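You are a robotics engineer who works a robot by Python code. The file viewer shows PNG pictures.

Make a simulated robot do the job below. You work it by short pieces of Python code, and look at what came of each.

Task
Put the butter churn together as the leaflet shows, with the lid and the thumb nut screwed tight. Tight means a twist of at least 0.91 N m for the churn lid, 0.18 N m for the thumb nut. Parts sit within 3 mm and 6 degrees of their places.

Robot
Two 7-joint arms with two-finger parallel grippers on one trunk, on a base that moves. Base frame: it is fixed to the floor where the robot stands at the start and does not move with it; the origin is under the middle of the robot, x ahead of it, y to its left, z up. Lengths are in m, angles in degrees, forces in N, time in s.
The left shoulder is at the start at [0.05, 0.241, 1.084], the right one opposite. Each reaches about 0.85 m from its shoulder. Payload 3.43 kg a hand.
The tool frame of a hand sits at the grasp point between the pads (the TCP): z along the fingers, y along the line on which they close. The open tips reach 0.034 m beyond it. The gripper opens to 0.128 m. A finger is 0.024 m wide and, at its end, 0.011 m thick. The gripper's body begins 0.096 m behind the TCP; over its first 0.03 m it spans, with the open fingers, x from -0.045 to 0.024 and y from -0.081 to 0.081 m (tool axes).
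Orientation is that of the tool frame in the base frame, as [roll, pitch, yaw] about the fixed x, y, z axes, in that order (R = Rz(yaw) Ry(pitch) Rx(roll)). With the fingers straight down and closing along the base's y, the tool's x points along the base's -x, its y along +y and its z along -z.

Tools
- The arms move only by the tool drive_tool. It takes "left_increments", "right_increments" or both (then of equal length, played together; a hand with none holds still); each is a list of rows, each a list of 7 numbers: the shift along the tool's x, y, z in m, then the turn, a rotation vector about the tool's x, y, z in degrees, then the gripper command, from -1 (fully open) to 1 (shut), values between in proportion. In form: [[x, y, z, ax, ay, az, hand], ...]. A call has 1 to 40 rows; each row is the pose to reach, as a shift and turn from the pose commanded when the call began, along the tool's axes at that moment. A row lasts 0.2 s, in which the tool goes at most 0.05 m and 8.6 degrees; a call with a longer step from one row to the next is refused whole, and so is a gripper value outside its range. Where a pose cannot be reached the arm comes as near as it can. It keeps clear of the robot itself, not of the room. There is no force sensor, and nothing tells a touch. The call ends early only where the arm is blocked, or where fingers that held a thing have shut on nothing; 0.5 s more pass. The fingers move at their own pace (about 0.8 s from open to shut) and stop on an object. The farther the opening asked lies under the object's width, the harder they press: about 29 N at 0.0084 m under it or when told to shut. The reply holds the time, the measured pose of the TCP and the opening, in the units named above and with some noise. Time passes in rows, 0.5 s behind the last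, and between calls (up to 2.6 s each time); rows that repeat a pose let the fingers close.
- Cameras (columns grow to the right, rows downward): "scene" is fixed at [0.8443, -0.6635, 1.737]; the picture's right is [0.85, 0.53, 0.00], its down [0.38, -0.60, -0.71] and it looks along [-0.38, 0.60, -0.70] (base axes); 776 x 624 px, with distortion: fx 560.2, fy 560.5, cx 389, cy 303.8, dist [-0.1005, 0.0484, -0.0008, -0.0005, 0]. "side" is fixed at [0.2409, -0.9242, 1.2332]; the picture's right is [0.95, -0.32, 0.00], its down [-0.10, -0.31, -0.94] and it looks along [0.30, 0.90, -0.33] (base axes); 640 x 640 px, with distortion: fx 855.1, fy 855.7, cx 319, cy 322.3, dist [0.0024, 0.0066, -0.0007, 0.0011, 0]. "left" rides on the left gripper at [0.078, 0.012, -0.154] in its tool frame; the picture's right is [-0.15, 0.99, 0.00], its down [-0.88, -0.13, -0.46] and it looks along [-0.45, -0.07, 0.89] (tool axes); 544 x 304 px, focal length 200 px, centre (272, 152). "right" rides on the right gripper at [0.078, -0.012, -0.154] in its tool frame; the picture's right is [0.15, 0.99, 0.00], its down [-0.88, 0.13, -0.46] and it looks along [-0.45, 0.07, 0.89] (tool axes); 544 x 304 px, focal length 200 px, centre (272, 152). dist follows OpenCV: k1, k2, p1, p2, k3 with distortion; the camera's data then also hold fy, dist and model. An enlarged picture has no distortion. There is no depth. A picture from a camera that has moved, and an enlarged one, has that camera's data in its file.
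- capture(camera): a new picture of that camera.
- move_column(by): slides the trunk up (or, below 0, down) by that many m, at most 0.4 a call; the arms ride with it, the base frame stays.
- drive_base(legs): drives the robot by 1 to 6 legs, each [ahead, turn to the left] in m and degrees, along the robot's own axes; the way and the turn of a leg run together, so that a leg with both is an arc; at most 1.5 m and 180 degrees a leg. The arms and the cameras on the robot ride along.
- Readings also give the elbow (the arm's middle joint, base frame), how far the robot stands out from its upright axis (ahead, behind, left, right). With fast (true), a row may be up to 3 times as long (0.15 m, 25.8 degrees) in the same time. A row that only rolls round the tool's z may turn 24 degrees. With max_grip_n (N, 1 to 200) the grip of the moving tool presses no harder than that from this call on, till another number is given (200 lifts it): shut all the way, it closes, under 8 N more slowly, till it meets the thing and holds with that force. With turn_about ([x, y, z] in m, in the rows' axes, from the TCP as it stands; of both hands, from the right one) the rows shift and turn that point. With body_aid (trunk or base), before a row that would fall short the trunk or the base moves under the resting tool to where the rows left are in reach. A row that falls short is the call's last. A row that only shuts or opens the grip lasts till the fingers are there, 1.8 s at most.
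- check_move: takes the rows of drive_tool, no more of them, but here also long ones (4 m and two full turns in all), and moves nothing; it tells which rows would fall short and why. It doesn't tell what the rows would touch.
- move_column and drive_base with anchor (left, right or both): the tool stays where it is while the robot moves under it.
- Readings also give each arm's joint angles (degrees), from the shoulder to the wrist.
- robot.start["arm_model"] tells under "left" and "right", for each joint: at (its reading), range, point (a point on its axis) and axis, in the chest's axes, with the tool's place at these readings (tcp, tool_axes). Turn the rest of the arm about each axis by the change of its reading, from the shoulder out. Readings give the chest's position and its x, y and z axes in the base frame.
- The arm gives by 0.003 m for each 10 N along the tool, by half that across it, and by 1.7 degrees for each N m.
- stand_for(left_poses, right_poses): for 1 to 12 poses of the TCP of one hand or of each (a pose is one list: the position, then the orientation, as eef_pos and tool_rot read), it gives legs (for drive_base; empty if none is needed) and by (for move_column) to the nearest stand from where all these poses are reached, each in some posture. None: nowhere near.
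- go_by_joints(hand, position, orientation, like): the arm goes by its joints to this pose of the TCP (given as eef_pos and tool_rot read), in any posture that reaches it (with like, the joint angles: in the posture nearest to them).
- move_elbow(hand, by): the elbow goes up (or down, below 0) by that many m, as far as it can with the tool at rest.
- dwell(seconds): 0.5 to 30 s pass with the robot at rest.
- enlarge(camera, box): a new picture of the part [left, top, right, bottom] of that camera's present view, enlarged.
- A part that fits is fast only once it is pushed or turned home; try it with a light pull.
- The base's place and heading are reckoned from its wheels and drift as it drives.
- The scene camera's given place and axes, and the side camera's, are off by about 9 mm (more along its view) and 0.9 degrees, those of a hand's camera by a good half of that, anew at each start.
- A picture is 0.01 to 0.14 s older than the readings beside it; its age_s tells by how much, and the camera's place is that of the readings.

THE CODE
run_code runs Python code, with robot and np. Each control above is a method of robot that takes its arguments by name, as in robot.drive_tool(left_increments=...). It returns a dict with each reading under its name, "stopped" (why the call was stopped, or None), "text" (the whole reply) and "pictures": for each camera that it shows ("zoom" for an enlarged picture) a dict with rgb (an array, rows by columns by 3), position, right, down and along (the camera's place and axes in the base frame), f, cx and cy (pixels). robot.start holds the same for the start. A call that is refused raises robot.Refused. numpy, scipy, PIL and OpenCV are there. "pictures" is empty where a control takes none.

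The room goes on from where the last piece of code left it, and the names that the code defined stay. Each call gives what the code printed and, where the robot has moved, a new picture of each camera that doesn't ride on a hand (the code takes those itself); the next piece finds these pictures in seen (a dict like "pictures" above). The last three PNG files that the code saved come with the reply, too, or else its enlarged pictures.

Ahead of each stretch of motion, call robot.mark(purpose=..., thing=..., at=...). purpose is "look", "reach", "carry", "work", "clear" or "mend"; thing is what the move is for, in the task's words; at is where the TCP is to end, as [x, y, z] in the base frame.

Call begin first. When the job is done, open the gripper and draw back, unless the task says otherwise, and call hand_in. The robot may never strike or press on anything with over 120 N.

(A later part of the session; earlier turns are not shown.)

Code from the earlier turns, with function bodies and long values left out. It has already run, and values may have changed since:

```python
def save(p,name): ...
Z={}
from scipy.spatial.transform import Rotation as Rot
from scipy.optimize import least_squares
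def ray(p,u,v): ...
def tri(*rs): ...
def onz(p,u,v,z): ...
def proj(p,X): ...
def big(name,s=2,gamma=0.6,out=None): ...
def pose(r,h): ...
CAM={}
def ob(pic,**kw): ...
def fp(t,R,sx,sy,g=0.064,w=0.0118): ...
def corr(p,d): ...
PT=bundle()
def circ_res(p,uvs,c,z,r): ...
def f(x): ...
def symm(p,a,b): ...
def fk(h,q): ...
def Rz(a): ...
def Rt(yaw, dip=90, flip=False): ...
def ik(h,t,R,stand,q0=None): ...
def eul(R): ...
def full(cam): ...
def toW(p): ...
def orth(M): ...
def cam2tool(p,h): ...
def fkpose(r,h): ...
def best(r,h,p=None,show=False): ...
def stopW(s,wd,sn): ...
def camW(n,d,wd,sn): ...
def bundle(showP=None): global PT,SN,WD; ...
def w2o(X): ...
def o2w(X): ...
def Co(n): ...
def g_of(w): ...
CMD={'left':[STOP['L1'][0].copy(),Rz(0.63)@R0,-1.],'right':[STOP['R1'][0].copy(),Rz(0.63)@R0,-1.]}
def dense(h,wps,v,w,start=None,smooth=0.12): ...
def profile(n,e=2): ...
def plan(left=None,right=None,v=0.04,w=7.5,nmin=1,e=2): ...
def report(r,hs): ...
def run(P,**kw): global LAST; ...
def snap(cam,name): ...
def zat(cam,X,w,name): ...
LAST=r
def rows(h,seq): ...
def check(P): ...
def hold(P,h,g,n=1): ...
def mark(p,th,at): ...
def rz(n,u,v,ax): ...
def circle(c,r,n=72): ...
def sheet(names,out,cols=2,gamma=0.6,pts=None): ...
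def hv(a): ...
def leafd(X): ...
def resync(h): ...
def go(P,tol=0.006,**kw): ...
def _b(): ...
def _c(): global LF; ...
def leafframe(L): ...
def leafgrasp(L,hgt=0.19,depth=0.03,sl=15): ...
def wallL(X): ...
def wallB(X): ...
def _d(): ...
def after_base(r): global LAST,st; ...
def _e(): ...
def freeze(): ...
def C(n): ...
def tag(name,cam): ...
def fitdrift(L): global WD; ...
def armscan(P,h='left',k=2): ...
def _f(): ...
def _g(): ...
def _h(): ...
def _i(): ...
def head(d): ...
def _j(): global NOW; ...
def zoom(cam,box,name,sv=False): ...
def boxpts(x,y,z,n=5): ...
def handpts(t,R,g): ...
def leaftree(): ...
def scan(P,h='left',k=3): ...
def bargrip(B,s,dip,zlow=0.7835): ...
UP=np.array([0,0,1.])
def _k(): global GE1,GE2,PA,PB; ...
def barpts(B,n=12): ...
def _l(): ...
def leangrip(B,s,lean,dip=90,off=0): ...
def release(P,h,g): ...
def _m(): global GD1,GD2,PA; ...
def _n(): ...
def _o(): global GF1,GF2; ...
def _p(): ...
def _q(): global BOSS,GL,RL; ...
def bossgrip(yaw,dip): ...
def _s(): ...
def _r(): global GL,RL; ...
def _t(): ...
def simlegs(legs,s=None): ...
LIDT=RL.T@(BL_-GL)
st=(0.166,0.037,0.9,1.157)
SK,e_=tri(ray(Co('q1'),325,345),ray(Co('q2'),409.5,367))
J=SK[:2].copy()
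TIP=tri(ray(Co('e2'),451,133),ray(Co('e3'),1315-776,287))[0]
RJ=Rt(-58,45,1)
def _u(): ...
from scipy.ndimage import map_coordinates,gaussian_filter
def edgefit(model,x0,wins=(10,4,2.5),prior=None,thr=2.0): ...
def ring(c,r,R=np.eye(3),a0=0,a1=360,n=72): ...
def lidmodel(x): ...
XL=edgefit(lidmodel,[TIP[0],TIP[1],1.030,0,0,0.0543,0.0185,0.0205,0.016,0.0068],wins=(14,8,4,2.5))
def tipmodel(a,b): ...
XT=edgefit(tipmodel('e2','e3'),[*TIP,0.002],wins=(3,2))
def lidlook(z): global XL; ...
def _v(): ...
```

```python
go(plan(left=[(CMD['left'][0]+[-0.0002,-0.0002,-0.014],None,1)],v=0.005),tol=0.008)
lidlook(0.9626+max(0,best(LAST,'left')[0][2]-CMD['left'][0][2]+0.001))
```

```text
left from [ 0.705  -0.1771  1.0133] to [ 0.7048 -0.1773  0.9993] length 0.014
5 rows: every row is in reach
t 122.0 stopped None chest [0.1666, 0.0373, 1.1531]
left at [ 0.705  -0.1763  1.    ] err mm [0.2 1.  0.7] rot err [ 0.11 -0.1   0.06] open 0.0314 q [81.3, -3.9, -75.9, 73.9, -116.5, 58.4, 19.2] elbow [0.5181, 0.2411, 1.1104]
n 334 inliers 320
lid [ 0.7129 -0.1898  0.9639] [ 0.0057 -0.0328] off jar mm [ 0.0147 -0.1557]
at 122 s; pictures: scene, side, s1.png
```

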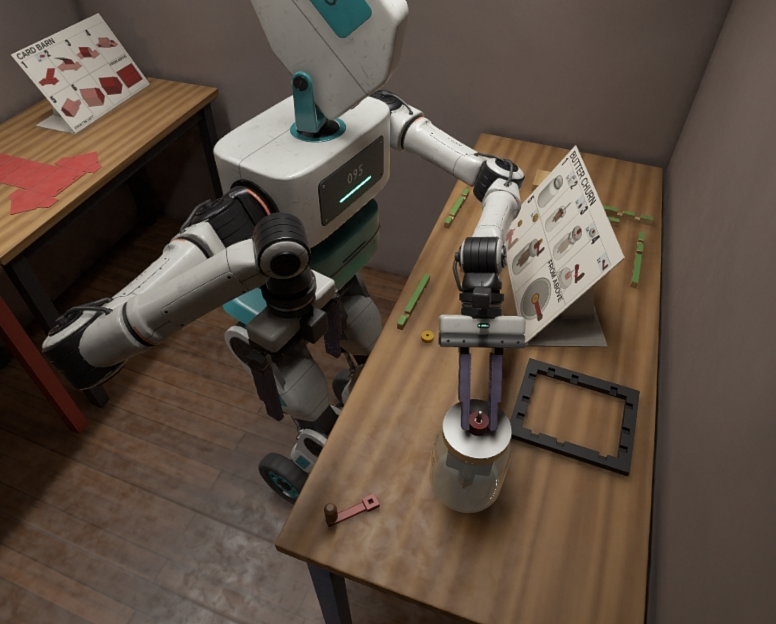

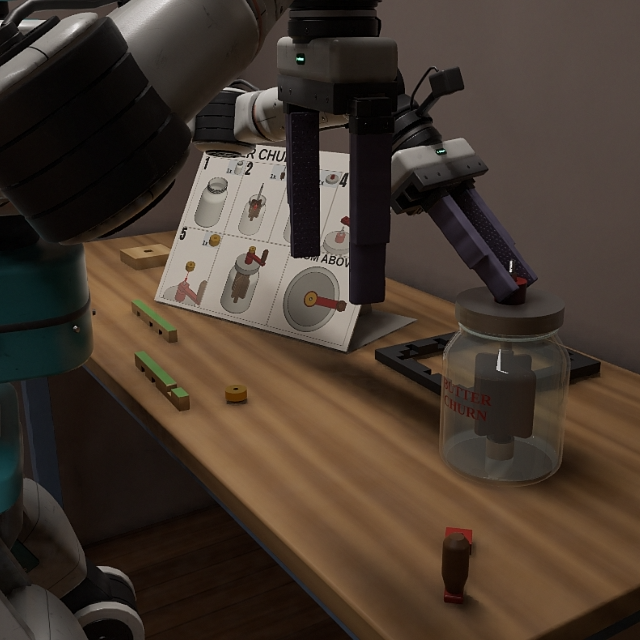

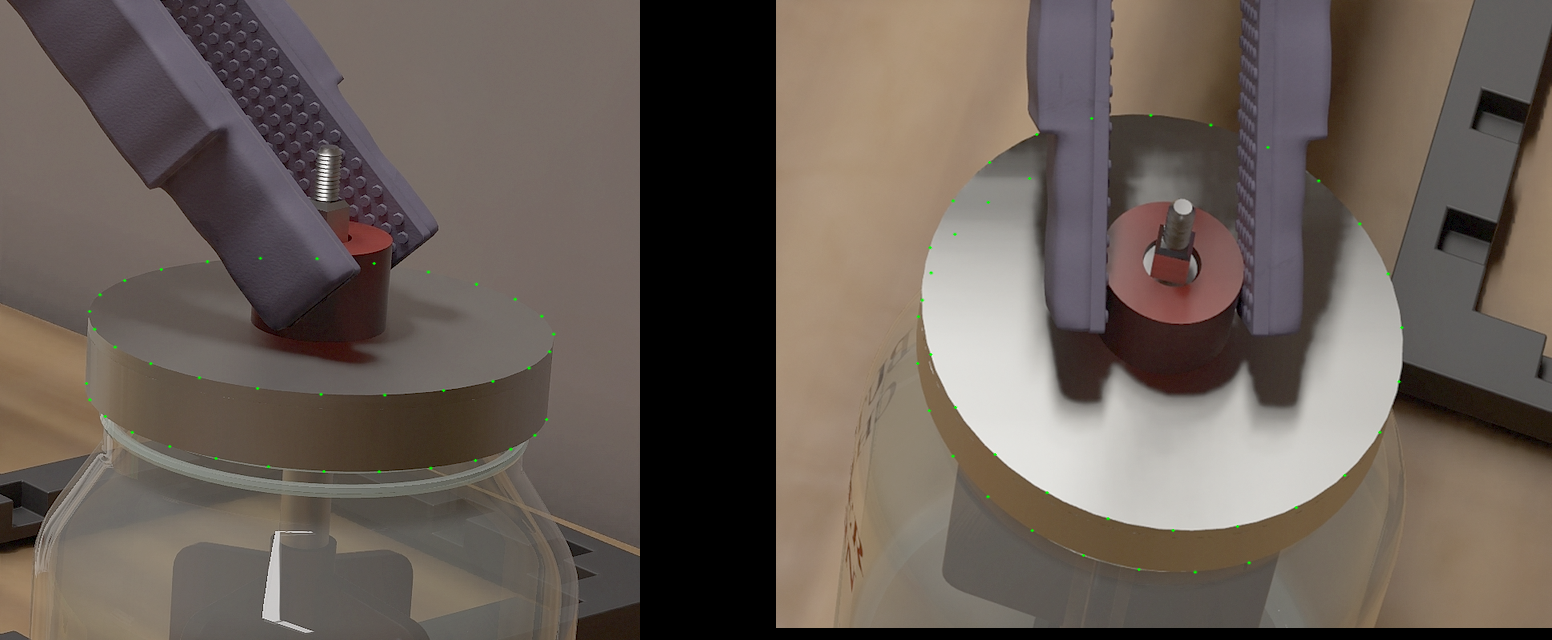

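```python
def holdpath(yaw,dip=0,z=0.926):
    t0,R,_=CMD['left'];Rh=Rt(yaw,dip,1);e=np.r_[J,z]-Rh[:,2]*0.010
    P=plan(left=[(e+UP*0.045,Rt(yaw,dip+8,1),-1),(e+UP*0.02,Rh,-1),(e,Rh,-1)],v=0.012,w=7)
    return release(P,'left',-1)
def _w():
    for yaw in(-58,-72,-85):
        print(yaw);P=holdpath(yaw);scan(P,k=4);check(P)
    for yaw in (10,0,-100,-200,-300): print(yaw,ik('right',np.r_[J,0.98],Rt(yaw),st,[100,35,-90,68,-82,101,-148-yaw]))
_w()
```

```text
-58
[ 0.707 -0.18   0.993] [  71.    2.  -76.   83. -133.   44.   26.] 0.0 [0.508 0.277 1.061] [0.247 0.26  0.153 0.711 0.268]
[ 0.708 -0.181  0.961] [  46.    3.  -67.   82. -163.   15.   26.] 0.0 [0.442 0.282 0.948] [0.212 0.188 0.142 0.691 0.268]
[ 0.708 -0.181  0.926] [  40.    1.  -64.   75. -164.    4.   19.] 0.0 [0.418 0.271 0.925] [0.2   0.162 0.153 0.696 0.268]
min gaps leaflet(hand,wrist,forearm) wallL wallB [0.2   0.162 0.137 0.69  0.267]
12 rows: every row is in reach
-72
[ 0.705 -0.177  0.999] [  81.   -4.  -76.   74. -117.   58.   19.] 0.0 [0.518 0.243 1.113] [0.273 0.299 0.188 0.747 0.27 ]
[ 0.708 -0.179  0.99 ] [  69.    5.  -75.   81. -120.   35.    9.] 0.0 [0.505 0.289 1.052] [0.236 0.224 0.145 0.699 0.268]
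[ 0.71  -0.18   0.959] [ 47.   2. -58.  72. -80.  22. -60.] 0.0 [0.445 0.274 0.951] [0.215 0.141 0.131 0.699 0.27 ]
[ 0.71  -0.18   0.926] [ 38.  -4. -49.  65. -72.  28. -82.] 0.0 [0.414 0.247 0.923] [0.207 0.119 0.117 0.718 0.27 ]
min gaps leaflet(hand,wrist,forearm) wallL wallB [0.207 0.119 0.117 0.684 0.268]
13 rows: every row is in reach
-85
[ 0.706 -0.177  0.999] [  80.   -3.  -76.   75. -116.   56.   17.] 0.0 [0.517 0.25  1.106] [0.268 0.289 0.182 0.74  0.27 ]
[ 0.711 -0.179  0.988] [ 66.   3. -68.  74. -98.  36. -20.] 0.0 [0.498 0.283 1.035] [0.234 0.192 0.144 0.703 0.269]
[ 0.712 -0.18   0.959] [ 49.  -6. -46.  55. -70.  46. -79.] 0.0 [0.453 0.238 0.965] [0.22  0.114 0.106 0.736 0.245]
[ 0.712 -0.18   0.926] [ 46.  -9. -41.  46. -65.  50. -93.] 0.0 [0.441 0.219 0.955] [0.202 0.096 0.09  0.752 0.245]
min gaps leaflet(hand,wrist,forearm) wallL wallB [0.202 0.096 0.09  0.703 0.245]
14 rows: every row is in reach
10 (array([  97.,   38.,  -91.,   79.,  -85.,   95., -148.]), np.float64(0.0), array([ 0.477, -0.374,  1.189]))
0 (array([  97.,   38.,  -91.,   79.,  -85.,   95., -138.]), np.float64(0.0), array([ 0.477, -0.374,  1.189]))
-100 (array([ 97.,  38., -91.,  79., -85.,  95., -38.]), np.float64(0.0), array([ 0.477, -0.374,  1.189]))
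-200 (array([ 97.,  38., -91.,  79., -85.,  95.,  62.]), np.float64(0.0), array([ 0.477, -0.374,  1.189]))
-300 (array([ 97.,  38., -91.,  79., -85.,  95., 162.]), np.float64(0.0), array([ 0.477, -0.374,  1.189]))
at 122 s; pictures: scene, side
```

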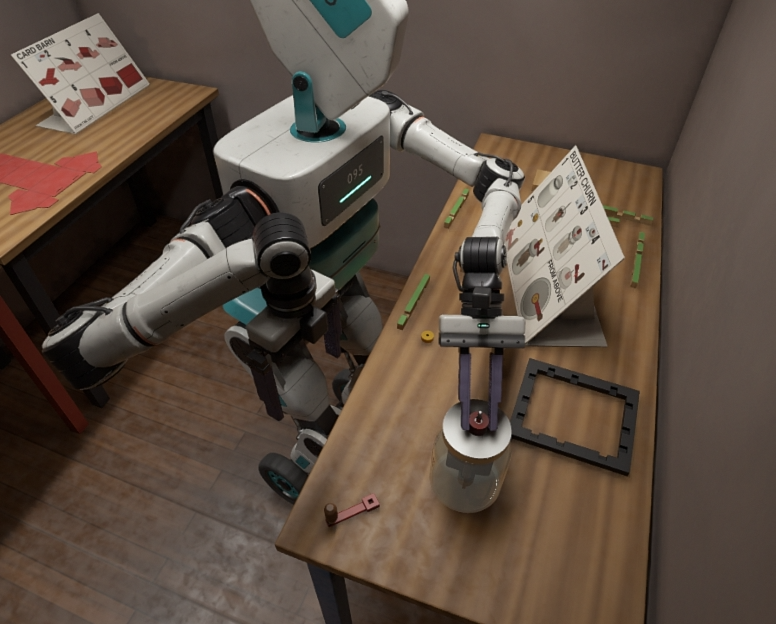

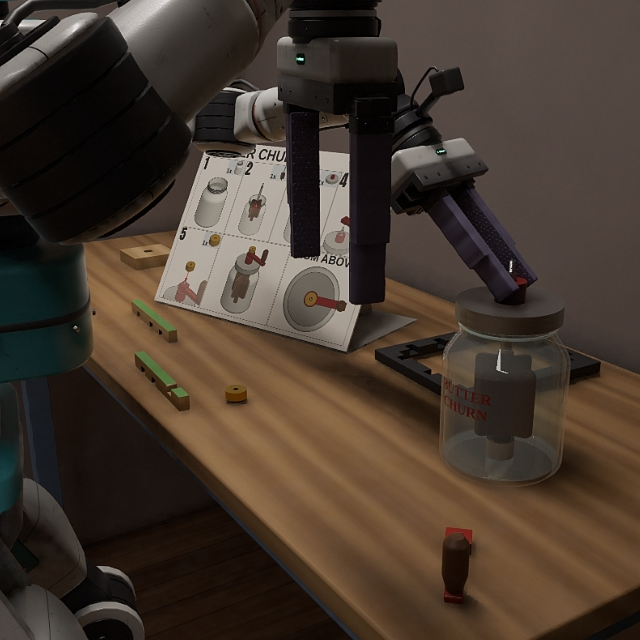

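```python
mark('reach','jar',np.r_[J,0.924])
go(holdpath(-72,0,0.931),tol=0.004)
zat('side',np.r_[J,0.93],170,'t1');zat('scene',np.r_[J,0.93],130,'t2');snap('left','t3')
def fingerpts(h):
    t,R=best(LAST,h);w=LAST[h+'_opening']/2
    return t+np.array([[sx*0.012,sy*w,z] for sx in(-1,1) for sy in(-1,1) for z in(0.034,0.01,-0.02)])@R.T
sheet(['t1','t2','t3'],'s1',pts=np.vstack([fingerpts('left'),circle(np.r_[J,0.9639],0.0546,24)]))
```

```text
left from [ 0.7048 -0.1773  0.9993] to [ 0.7098 -0.1801  0.931 ] length 0.07
13 rows: every row is in reach
t 126.3 stopped None chest [0.1667, 0.0376, 1.153]
left at [ 0.7097 -0.1789  0.9307] err mm [-0.1  1.2 -0.3] rot err [ 0.12  0.1  -0.16] open 0.1281 q [41.0, -1.6, -52.9, 66.1, -68.2, 25.5, -80.1] elbow [0.4273, 0.2606, 0.9282]
at 126 s; pictures: scene, side, s1.png
```

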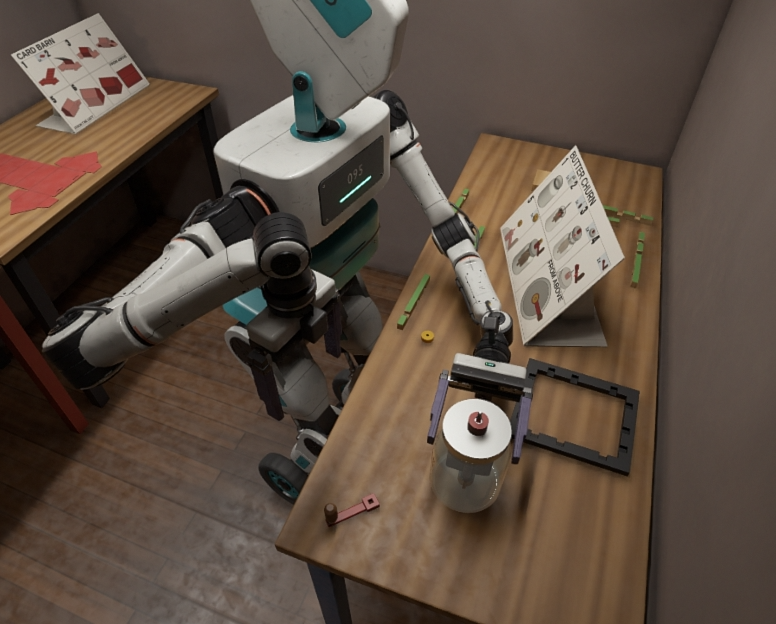

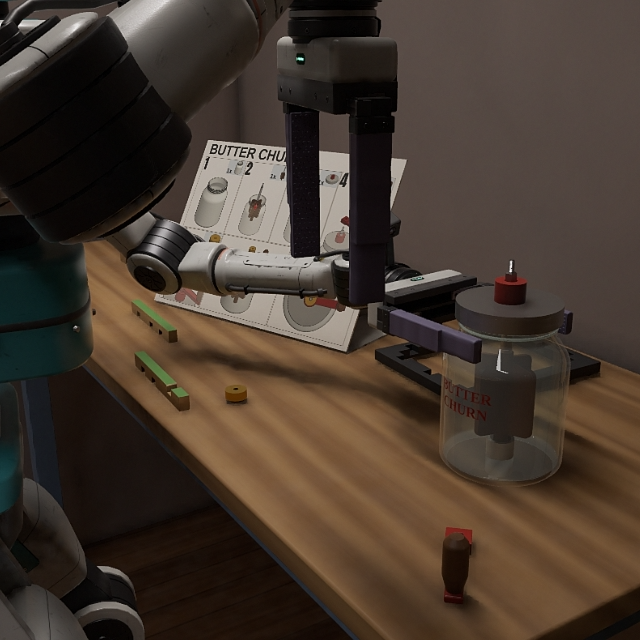

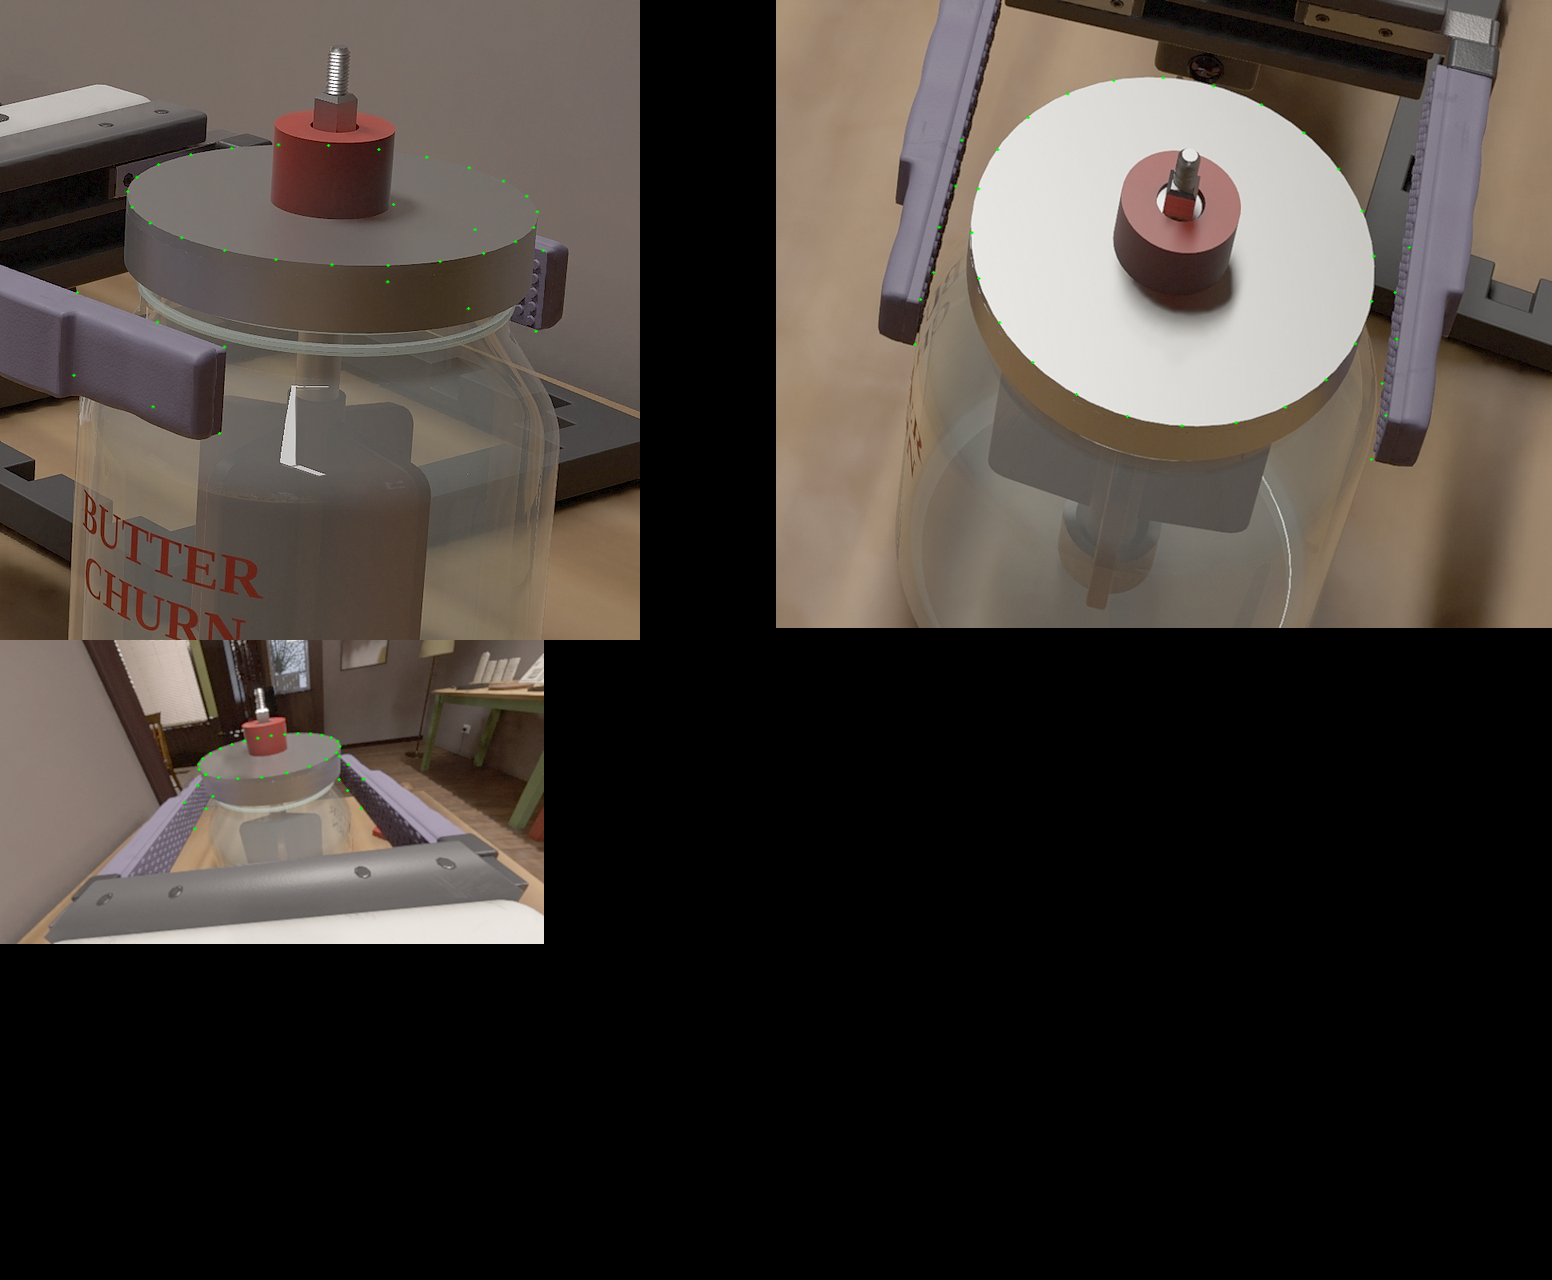

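```python
def _x():
    mark('reach','jar',CMD['left'][0]-UP*0.0085)
    go(hold(plan(left=[(CMD['left'][0]+[-0.0004,-0.0002,-0.0085],None,-1)],v=0.005),'left',1),tol=0.004)
    mark('reach','churn lid',np.r_[J,0.984])
    P=plan(right=[(np.r_[J,1.06]+[-0.04,-0.02,0.012],Rt(17),-1),(np.r_[J,1.012],Rt(20),-1)],v=0.035)
    go(P,tol=0.004)
    zat('side',np.r_[J,0.95],190,'t1');zat('scene',np.r_[J,0.95],140,'t2');zat('right',np.r_[J,0.964],220,'t3');zat('left',np.r_[J,0.964],240,'t4')
    sheet(['t1','t2','t3','t4'],'s1',pts=np.vstack([fingerpts('right'),circle(np.r_[J,0.9639],0.0546,24)]))
_x()
```

```text
left from [ 0.7098 -0.1801  0.931 ] to [ 0.7094 -0.1803  0.9225] length 0.009
3 rows: every row is in reach
t 128.1 stopped None chest [0.1665, 0.0376, 1.1531]
left at [ 0.7099 -0.1793  0.9232] err mm [0.5 1.  0.7] rot err [-0.06  0.04 -0.05] open 0.1184 q [39.8, -2.4, -51.7, 64.9, -67.5, 26.3, -82.7] elbow [0.4221, 0.2542, 0.9241]
right from [ 0.4756 -0.3153  1.0811] to [ 0.7129 -0.1896  1.012 ] length 0.3
11 rows: every row is in reach
t 130.8 stopped None chest [0.1665, 0.0368, 1.156]
right at [ 0.7126 -0.19    1.0118] err mm [-0.2 -0.3 -0.2] rot err [0.01 0.17 0.19] open 0.1279 q [103.1, 37.4, -94.2, 77.4, -80.5, 96.1, -159.1] elbow [0.4742, -0.3697, 1.2144]
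at 131 s; pictures: scene, side, s1.png
```

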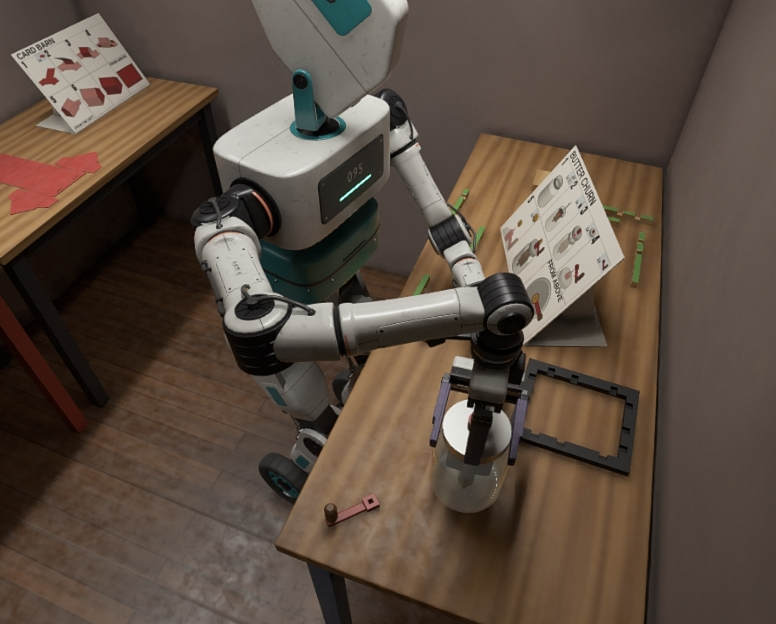

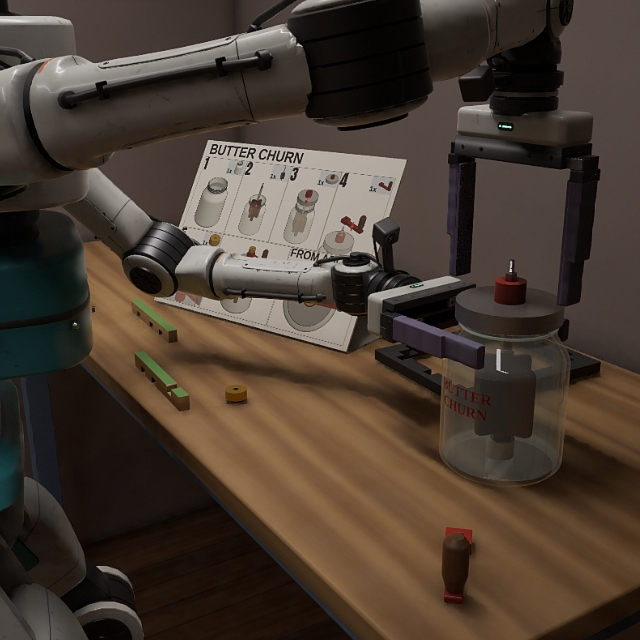

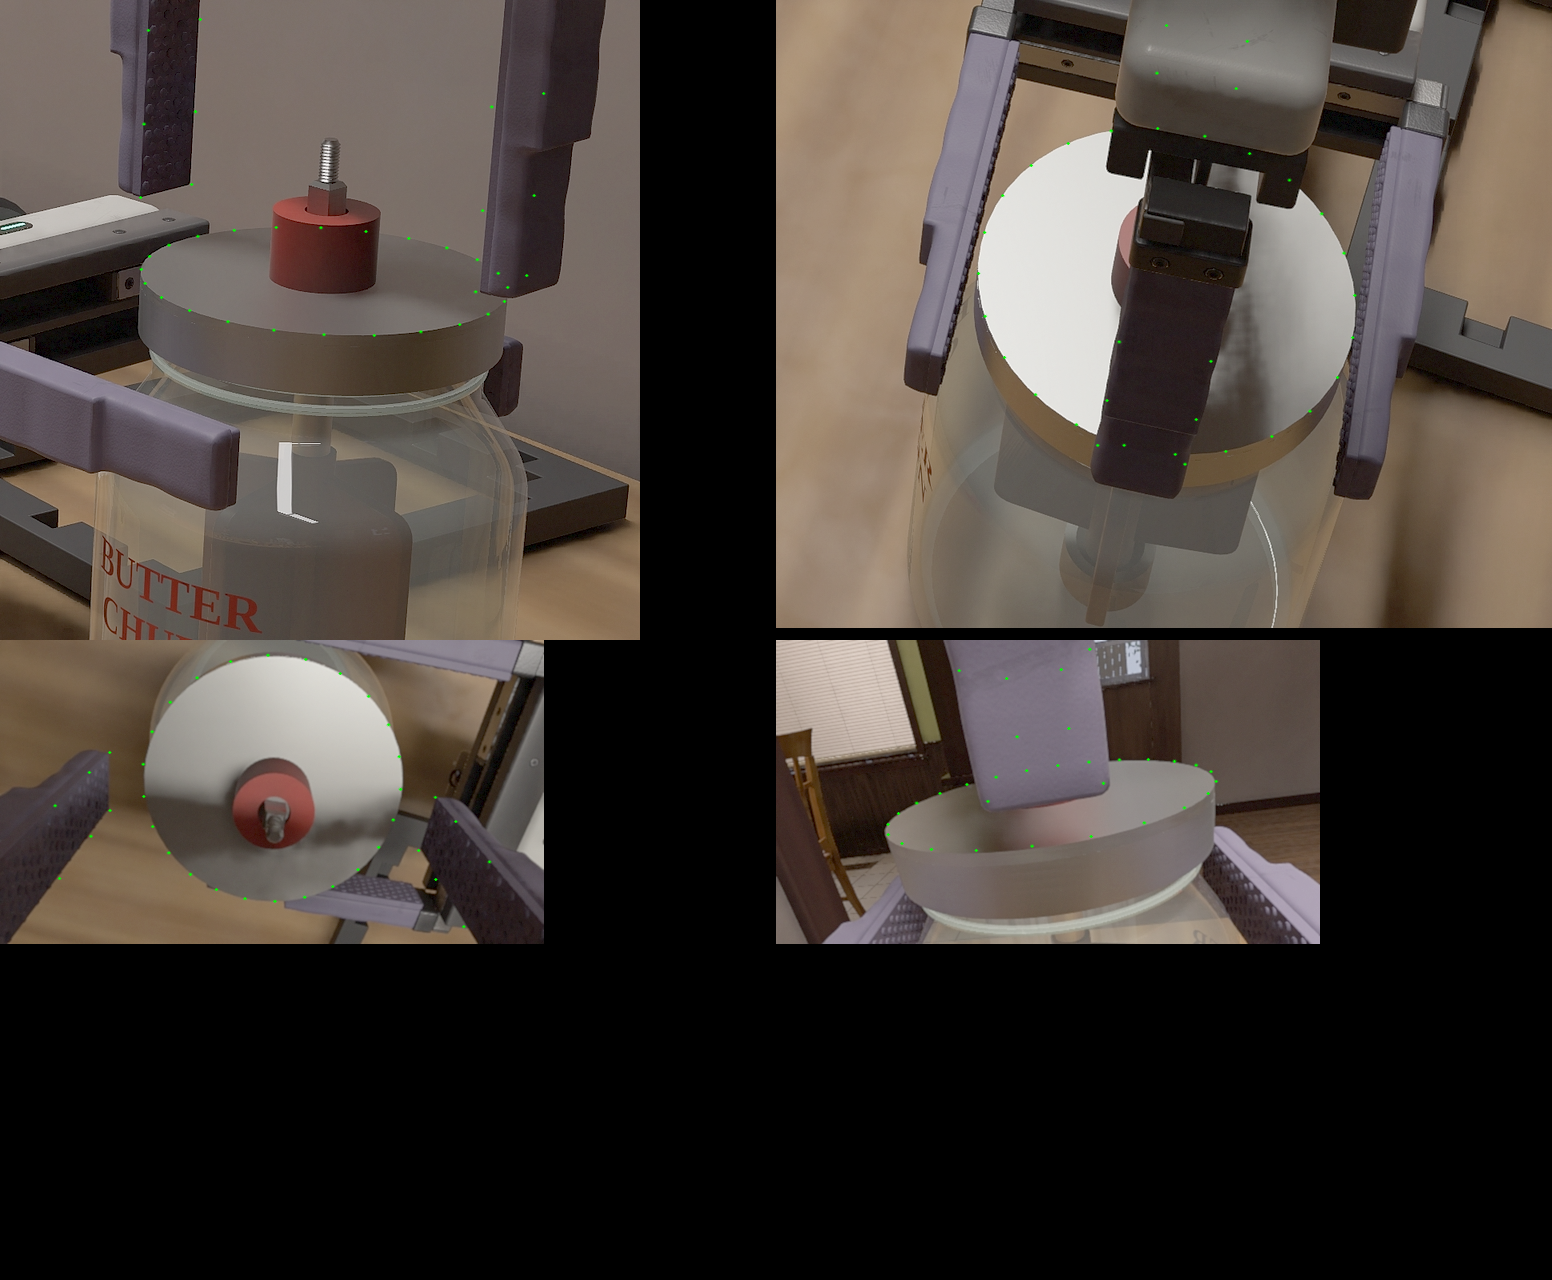

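```python
def twist(h,ang,dz=0,step=8.0,e=2):
    t0,R,g=CMD[h];n=1
    while profile(n,e)[1]*step<abs(ang): n+=1
    return {h:[[t0+UP*dz*f,Rz(-ang*f)@R,g] for f in profile(n,e)[0]]}
def state():
    for h in CMD:
        t,R=best(LAST,h);print(' ',h,'z',round(t[2],4),'err mm',((t-CMD[h][0])*1000).round(1),'rot err',Rot.from_matrix(R@CMD[h][1].T).as_rotvec(degrees=True).round(2),'open',LAST[h+'_opening'],'q7',LAST[h+'_joint angles'][6])
def lidside(z):
    zoom('side',[430,240,590,400],'r1');zoom('side',[430,360,520,450],'lab')
    def m(x): c=np.r_[J+np.array([0.84,-0.54])*x[1],x[0]];return [('r1',*ring(c,0.0546,a0=150,a1=325,n=50)),('r1',*ring(c-UP*0.0185,0.0546,a0=150,a1=325,n=50))]
    x=edgefit(m,[z,0],wins=(14,6,3));print('lid top',x);sheet(['r1','lab'],'s1');return x[0]
def _y():
    mark('reach','churn lid',np.r_[J,0.983])
    go(hold(plan(right=[(np.r_[J,0.983]+[0.0002,0.0003,0],None,-1)],v=0.012),'right',1),tol=0.004);state()
    assert 0.104<LAST['right_opening']<0.112
    lidside(0.9639);Z['lab0']=Z['lab'];CAM['lab0']='side'
    mark('work','churn lid',np.r_[J,0.976])
    P=twist('right',120,-0.0015)
    for s in P['right']: s[0]=s[0]-UP*0.0015
    go(P);state();lidside(0.962);sheet(['r1','lab','lab0'],'s1',cols=3)
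_y()
```

```text
right from [ 0.7129 -0.1896  1.012 ] to [ 0.7131 -0.1893  0.983 ] length 0.029
5 rows: every row is in reach
t 133.0 stopped None chest [0.1666, 0.0369, 1.156]
right at [ 0.7136 -0.189   0.9826] err mm [ 0.5  0.4 -0.4] rot err [0.05 0.17 0.21] open 0.109 q [100.3, 37.8, -94.9, 78.6, -82.2, 93.1, -158.6] elbow [0.478, -0.3735, 1.1992]
  left z 0.9232 err mm [0.4 0.8 0.7] rot err [-0.14  0.02 -0.03] open 0.1183 q7 -83.8
  right z 0.9826 err mm [ 0.5  0.4 -0.4] rot err [0.05 0.17 0.21] open 0.109 q7 -158.6
n 80 inliers 73
lid top [0.9638 0.    ]
right from [ 0.7131 -0.1893  0.983 ] to [ 0.7131 -0.1893  0.98  ] length 0.003
17 rows: every row is in reach
t 136.8 stopped None chest [0.1663, 0.0369, 1.1562]
right at [ 0.7127 -0.1901  0.9823] err mm [-0.3 -0.7  2.3] rot err [ 0.05 -0.13 -0.01] open 0.109 q [103.7, 37.8, -100.6, 79.3, -79.0, 89.8, -38.6] elbow [0.4752, -0.3746, 1.2129]
  left z 0.9232 err mm [0.4 0.8 0.7] rot err [-0.15  0.04 -0.06] open 0.1183 q7 -83.9
  right z 0.9823 err mm [-0.3 -0.7  2.3] rot err [ 0.05 -0.13 -0.01] open 0.109 q7 -38.6
n 76 inliers 68
lid top [0.9625 0.0001]
at 137 s; pictures: scene, side, s1.png
```

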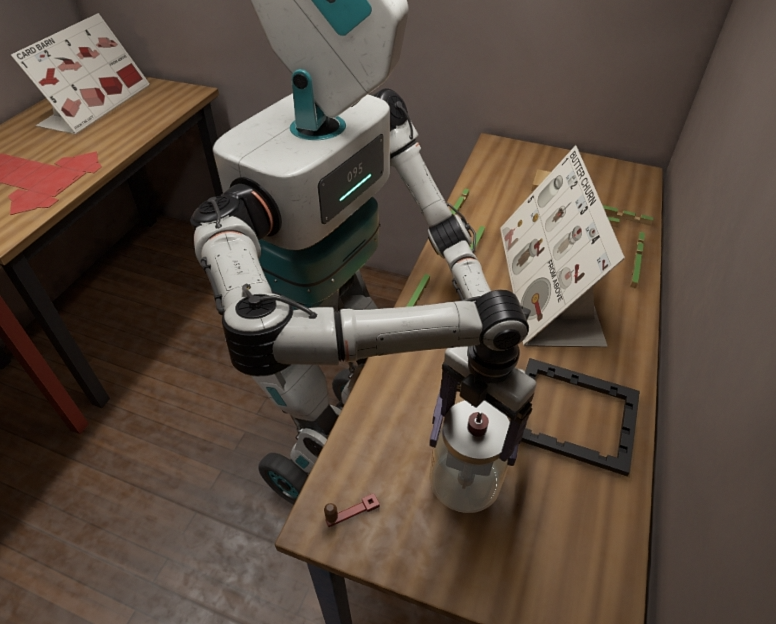

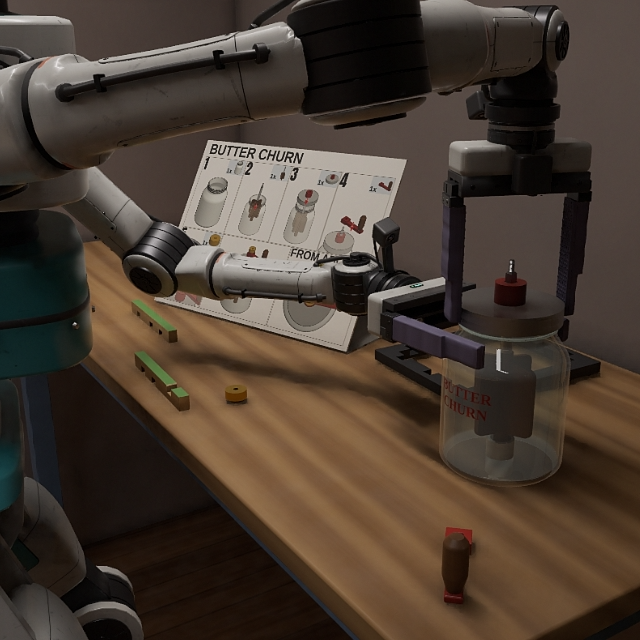

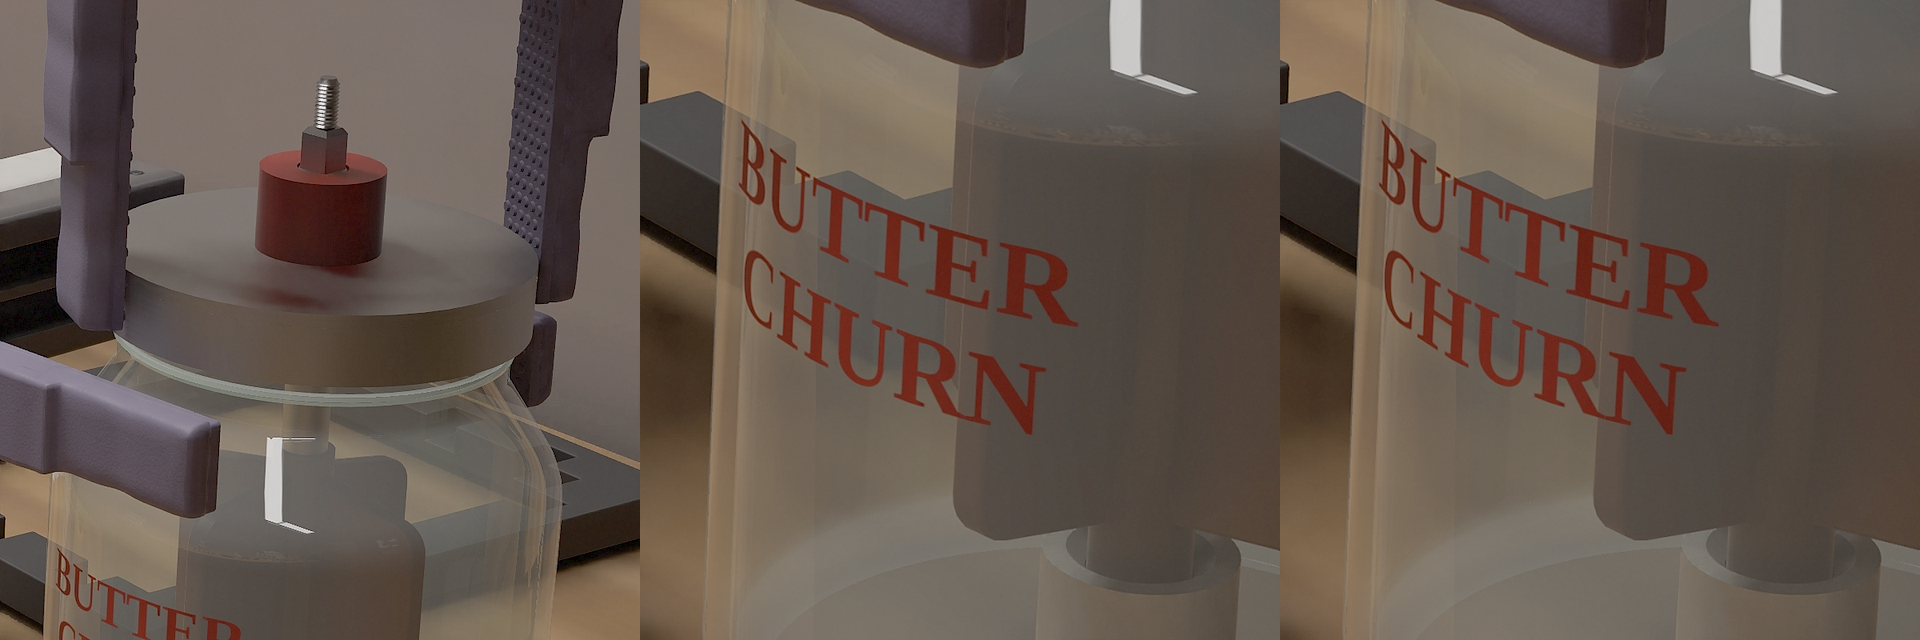

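```python
def _z():
    p=Co('r5');top=onz(p,271,164,1.0509)
    def m(x): return [('r5',*ring(np.r_[x[:2],1.0509],x[3],n=40)),('r5',*ring(np.r_[x[:2],1.0509-x[2]],x[3],a0=-100,a1=-10,n=20))]
    x=edgefit(m,[top[0],top[1],0.0254,0.0066],wins=(12,5,2));print('bore',x)
    p=C('jarL_side');c=PT['sock']
    for uv in [(635,39),(635,318),(635,300)]:
        s=least_squares(lambda z:np.linalg.norm(onz(p,*uv,z[0])[:2]-c[:2])-(0.0497 if uv[1]!=300 else 0.0455),[0.953]);print('rim',s.x)
    go(twist('right',130,-0.0014));state();lidside(0.961)
_z()
```

```text
n 60 inliers 59
bore [ 0.7123 -0.1898  0.0213  0.0065]
rim [0.9523]
rim [0.9516]
rim [0.9521]
right from [ 0.7131 -0.1893  0.98  ] to [ 0.7131 -0.1893  0.9786] length 0.001
19 rows: every row is in reach
t 140.8 stopped None chest [0.1667, 0.0372, 1.1564]
right at [ 0.7126 -0.1885  0.98  ] err mm [-0.4  0.9  1.4] rot err [-0.16  0.04  0.3 ] open 0.109 q [107.9, 36.6, -107.9, 79.1, -74.7, 86.2, 90.4] elbow [0.4762, -0.3706, 1.2301]
  left z 0.9233 err mm [0.5 0.8 0.8] rot err [-0.16  0.03 -0.01] open 0.1183 q7 -84.0
  right z 0.98 err mm [-0.4  0.9  1.4] rot err [-0.16  0.04  0.3 ] open 0.109 q7 90.4
n 93 inliers 81
lid top [0.961  0.0001]
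at 141 s; pictures: scene, side, s1.png
```

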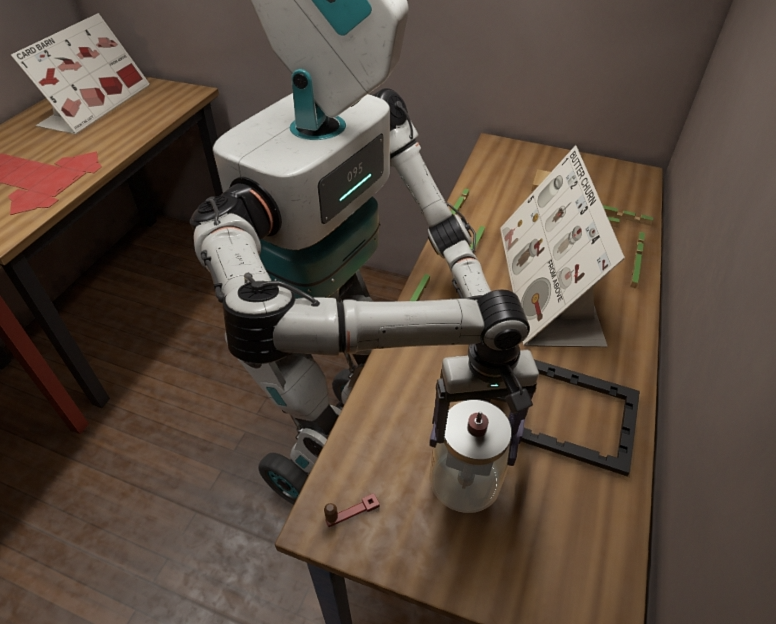

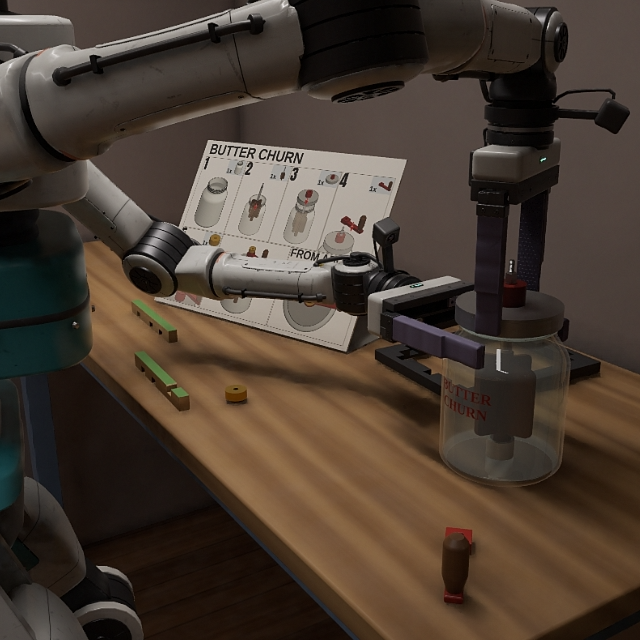

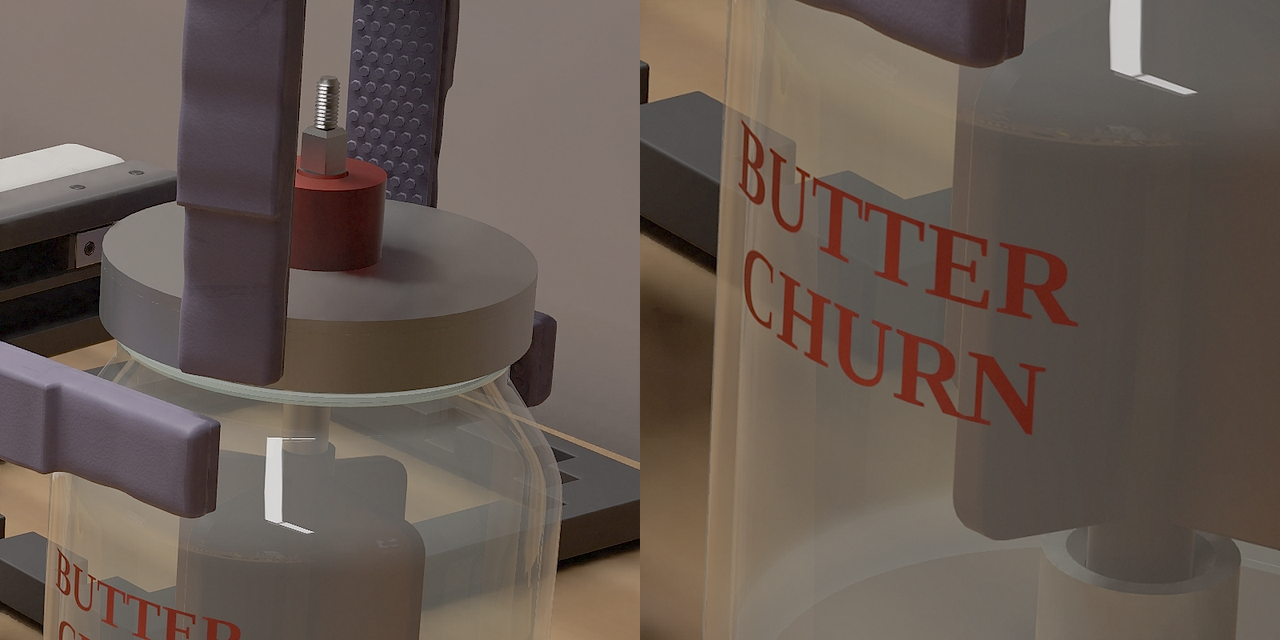

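```python
def lag(h):
    t,R=best(LAST,h);return float(Rot.from_matrix(R@CMD[h][1].T).as_rotvec(degrees=True)[2])
def regrip(h,ang,gopen,dz=0):
    t0,R,g=CMD[h];seq=[[t0+UP*dz,R,g]] if dz else []
    t1=t0+UP*dz;seq+=[[t1,R,gopen]]
    n=1
    while profile(n,2)[1]*23<abs(ang): n+=1
    seq+=[[t1,Rz(ang*f)@R,gopen] for f in profile(n,2)[0]]
    seq+=[[t1,Rz(ang)@R,1]]
    return {h:seq}
def _a():
    go(twist('right',72,-0.0003));state();lidside(0.9602)
    if lag('right')<0.8:
        go(regrip('right',320,g_of(0.123)));state();lidside(0.9602)
        assert 0.104<LAST['right_opening']<0.112
        go(twist('right',200,-0.0035));state();lidside(0.958)
_a()
```

```text
right from [ 0.7131 -0.1893  0.9786] to [ 0.7131 -0.1893  0.9783] length 0.0
11 rows: every row is in reach
t 143.3 stopped None chest [0.1669, 0.0374, 1.1566]
right at [ 0.7126 -0.1875  0.9795] err mm [-0.4  1.8  1.2] rot err [ 0.    0.12 -0.01] open 0.109 q [110.7, 35.7, -112.8, 78.8, -71.4, 83.6, 161.6] elbow [0.4725, -0.3646, 1.2434]
  left z 0.9234 err mm [0.6 0.8 0.9] rot err [-0.15 -0.   -0.1 ] open 0.1183 q7 -84.1
  right z 0.9795 err mm [-0.4  1.8  1.2] rot err [ 0.    0.12 -0.01] open 0.109 q7 161.6
n 100 inliers 99
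lid top [0.9602 0.0001]
right from [ 0.7131 -0.1893  0.9783] to [ 0.7131 -0.1893  0.9783] length 0.0
18 rows: every row is in reach
t 148.6 stopped None chest [0.1668, 0.0369, 1.1566]
right at [ 0.7119 -0.1884  0.9788] err mm [-1.1  1.   0.5] rot err [-0.19 -0.18  0.04] open 0.1089 q [99.9, 38.1, -95.2, 79.5, -82.7, 92.4, -155.9] elbow [0.4789, -0.3749, 1.199]
  left z 0.9233 err mm [0.5 0.9 0.8] rot err [-0.1   0.    0.04] open 0.118 q7 -84.1
  right z 0.9788 err mm [-1.1  1.   0.5] rot err [-0.19 -0.18  0.04] open 0.1089 q7 -155.9
n 76 inliers 72
lid top [0.9603 0.    ]
right from [ 0.7131 -0.1893  0.9783] to [ 0.7131 -0.1893  0.9748] length 0.003
27 rows: every row is in reach
t 154.3 stopped None chest [0.1669, 0.0372, 1.1565]
right at [ 0.7133 -0.189   0.9764] err mm [0.2 0.3 1.6] rot err [ 0.19 -0.16  0.25] open 0.1089 q [105.0, 37.5, -103.8, 79.3, -77.5, 87.6, 42.8] elbow [0.4724, -0.3713, 1.2216]
  left z 0.9234 err mm [0.5 0.7 0.9] rot err [-0.16 -0.03 -0.09] open 0.1179 q7 -84.1
  right z 0.9764 err mm [0.2 0.3 1.6] rot err [ 0.19 -0.16  0.25] open 0.1089 q7 42.8
n 82 inliers 72
lid top [0.958  0.0001]
at 154 s; pictures: scene, side, s1.png
```

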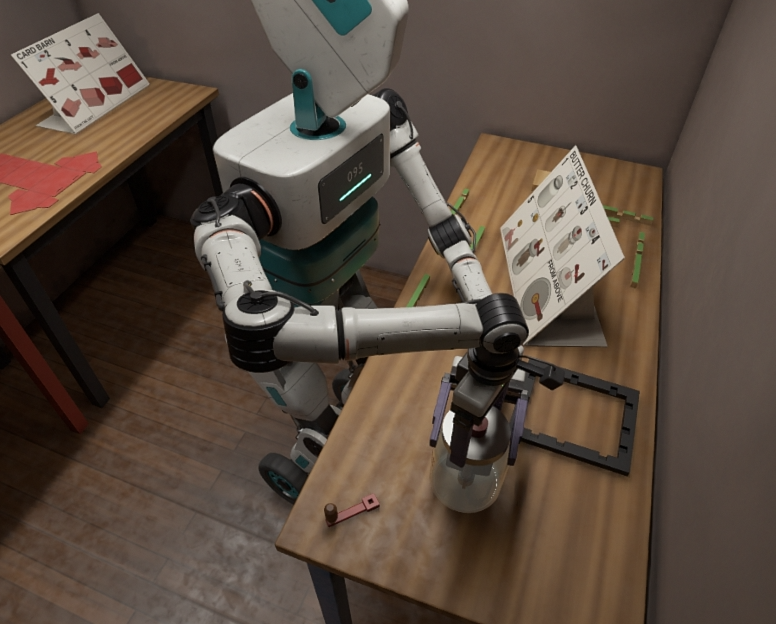

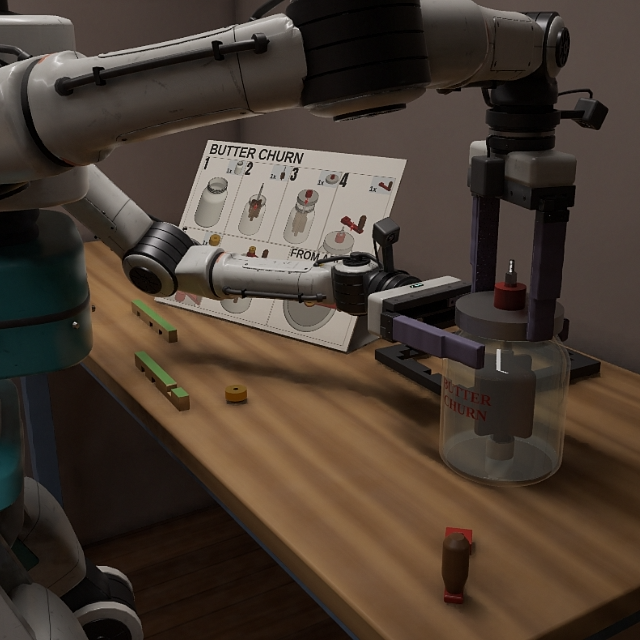

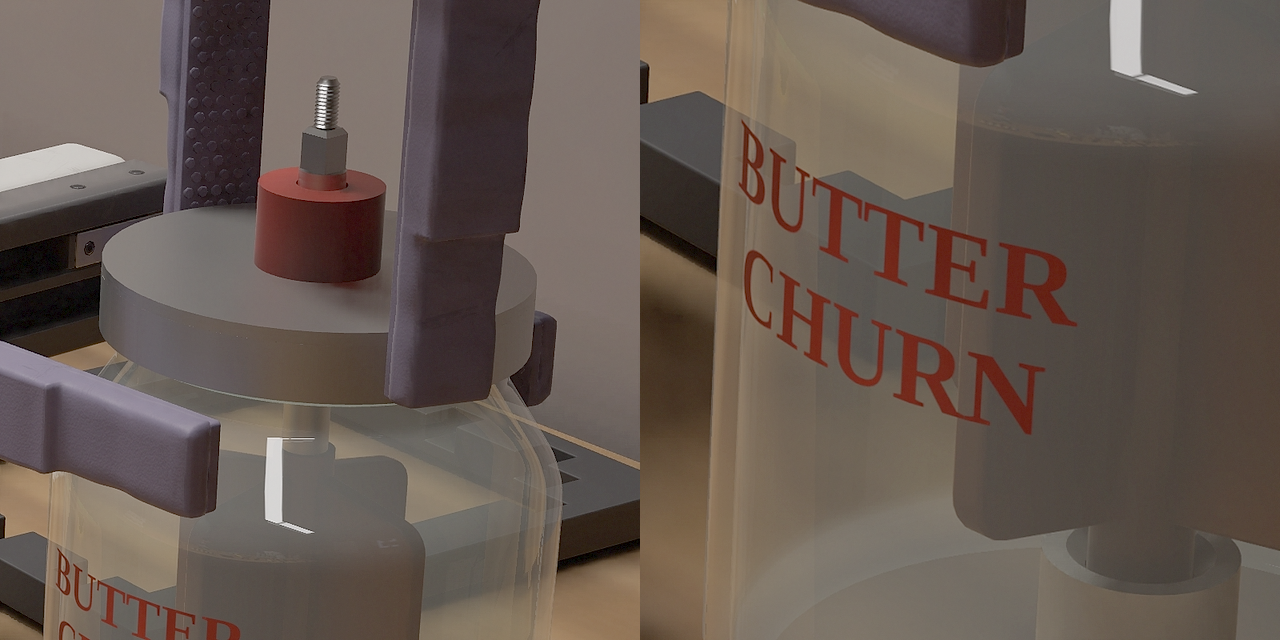

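```python
def _b():
    for k in range(3):
        go(twist('right',40,-0.0004,e=1));state();lidside(0.9575-0.00045*k)
        if lag('right')>0.7: break
_b()
```

```text
right from [ 0.7131 -0.1893  0.9748] to [ 0.7131 -0.1893  0.9744] length 0.0
6 rows: every row is in reach
t 155.7 stopped None chest [0.1667, 0.0371, 1.1564]
right at [ 0.7132 -0.1898  0.9757] err mm [ 0.2 -0.5  1.3] rot err [ 0.1  -0.22  0.12] open 0.1089 q [107.3, 37.0, -107.6, 79.4, -75.3, 85.6, 82.5] elbow [0.4732, -0.3702, 1.2257]
  left z 0.9234 err mm [0.4 0.7 0.9] rot err [-0.15 -0.02 -0.05] open 0.1179 q7 -84.1
  right z 0.9757 err mm [ 0.2 -0.5  1.3] rot err [ 0.1  -0.22  0.12] open 0.1089 q7 82.5
n 90 inliers 84
lid top [0.9576 0.0001]
right from [ 0.7131 -0.1893  0.9744] to [ 0.7131 -0.1893  0.974 ] length 0.0
6 rows: every row is in reach
t 157.2 stopped None chest [0.1668, 0.0372, 1.1564]
right at [ 0.7123 -0.1894  0.9749] err mm [-0.8 -0.1  0.9] rot err [-0.08 -0.21  0.15] open 0.1089 q [108.4, 36.7, -109.5, 79.6, -74.3, 84.7, 122.4] elbow [0.4733, -0.3678, 1.2295]
  left z 0.9234 err mm [0.5 0.7 0.9] rot err [-0.11 -0.02 -0.01] open 0.1179 q7 -84.1
  right z 0.9749 err mm [-0.8 -0.1  0.9] rot err [-0.08 -0.21  0.15] open 0.1089 q7 122.4
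n 81 inliers 74
lid top [0.9571 0.0001]
right from [ 0.7131 -0.1893  0.974 ] to [ 0.7131 -0.1893  0.9736] length 0.0
6 rows: every row is in reach
t 158.7 stopped None chest [0.1667, 0.0372, 1.156]
right at [ 0.7121 -0.1898  0.9749] err mm [-0.9 -0.5  1.3] rot err [-0.11 -0.2   0.15] open 0.1089 q [110.5, 36.1, -113.0, 79.6, -71.9, 82.9, 161.8] elbow [0.4731, -0.368, 1.2401]
  left z 0.9232 err mm [0.5 0.9 0.7] rot err [-0.14 -0.   -0.04] open 0.1179 q7 -84.0
  right z 0.9749 err mm [-0.9 -0.5  1.3] rot err [-0.11 -0.2   0.15] open 0.1089 q7 161.8
n 99 inliers 97
lid top [0.9567 0.0001]
at 159 s; pictures: scene, side, s1.png
```

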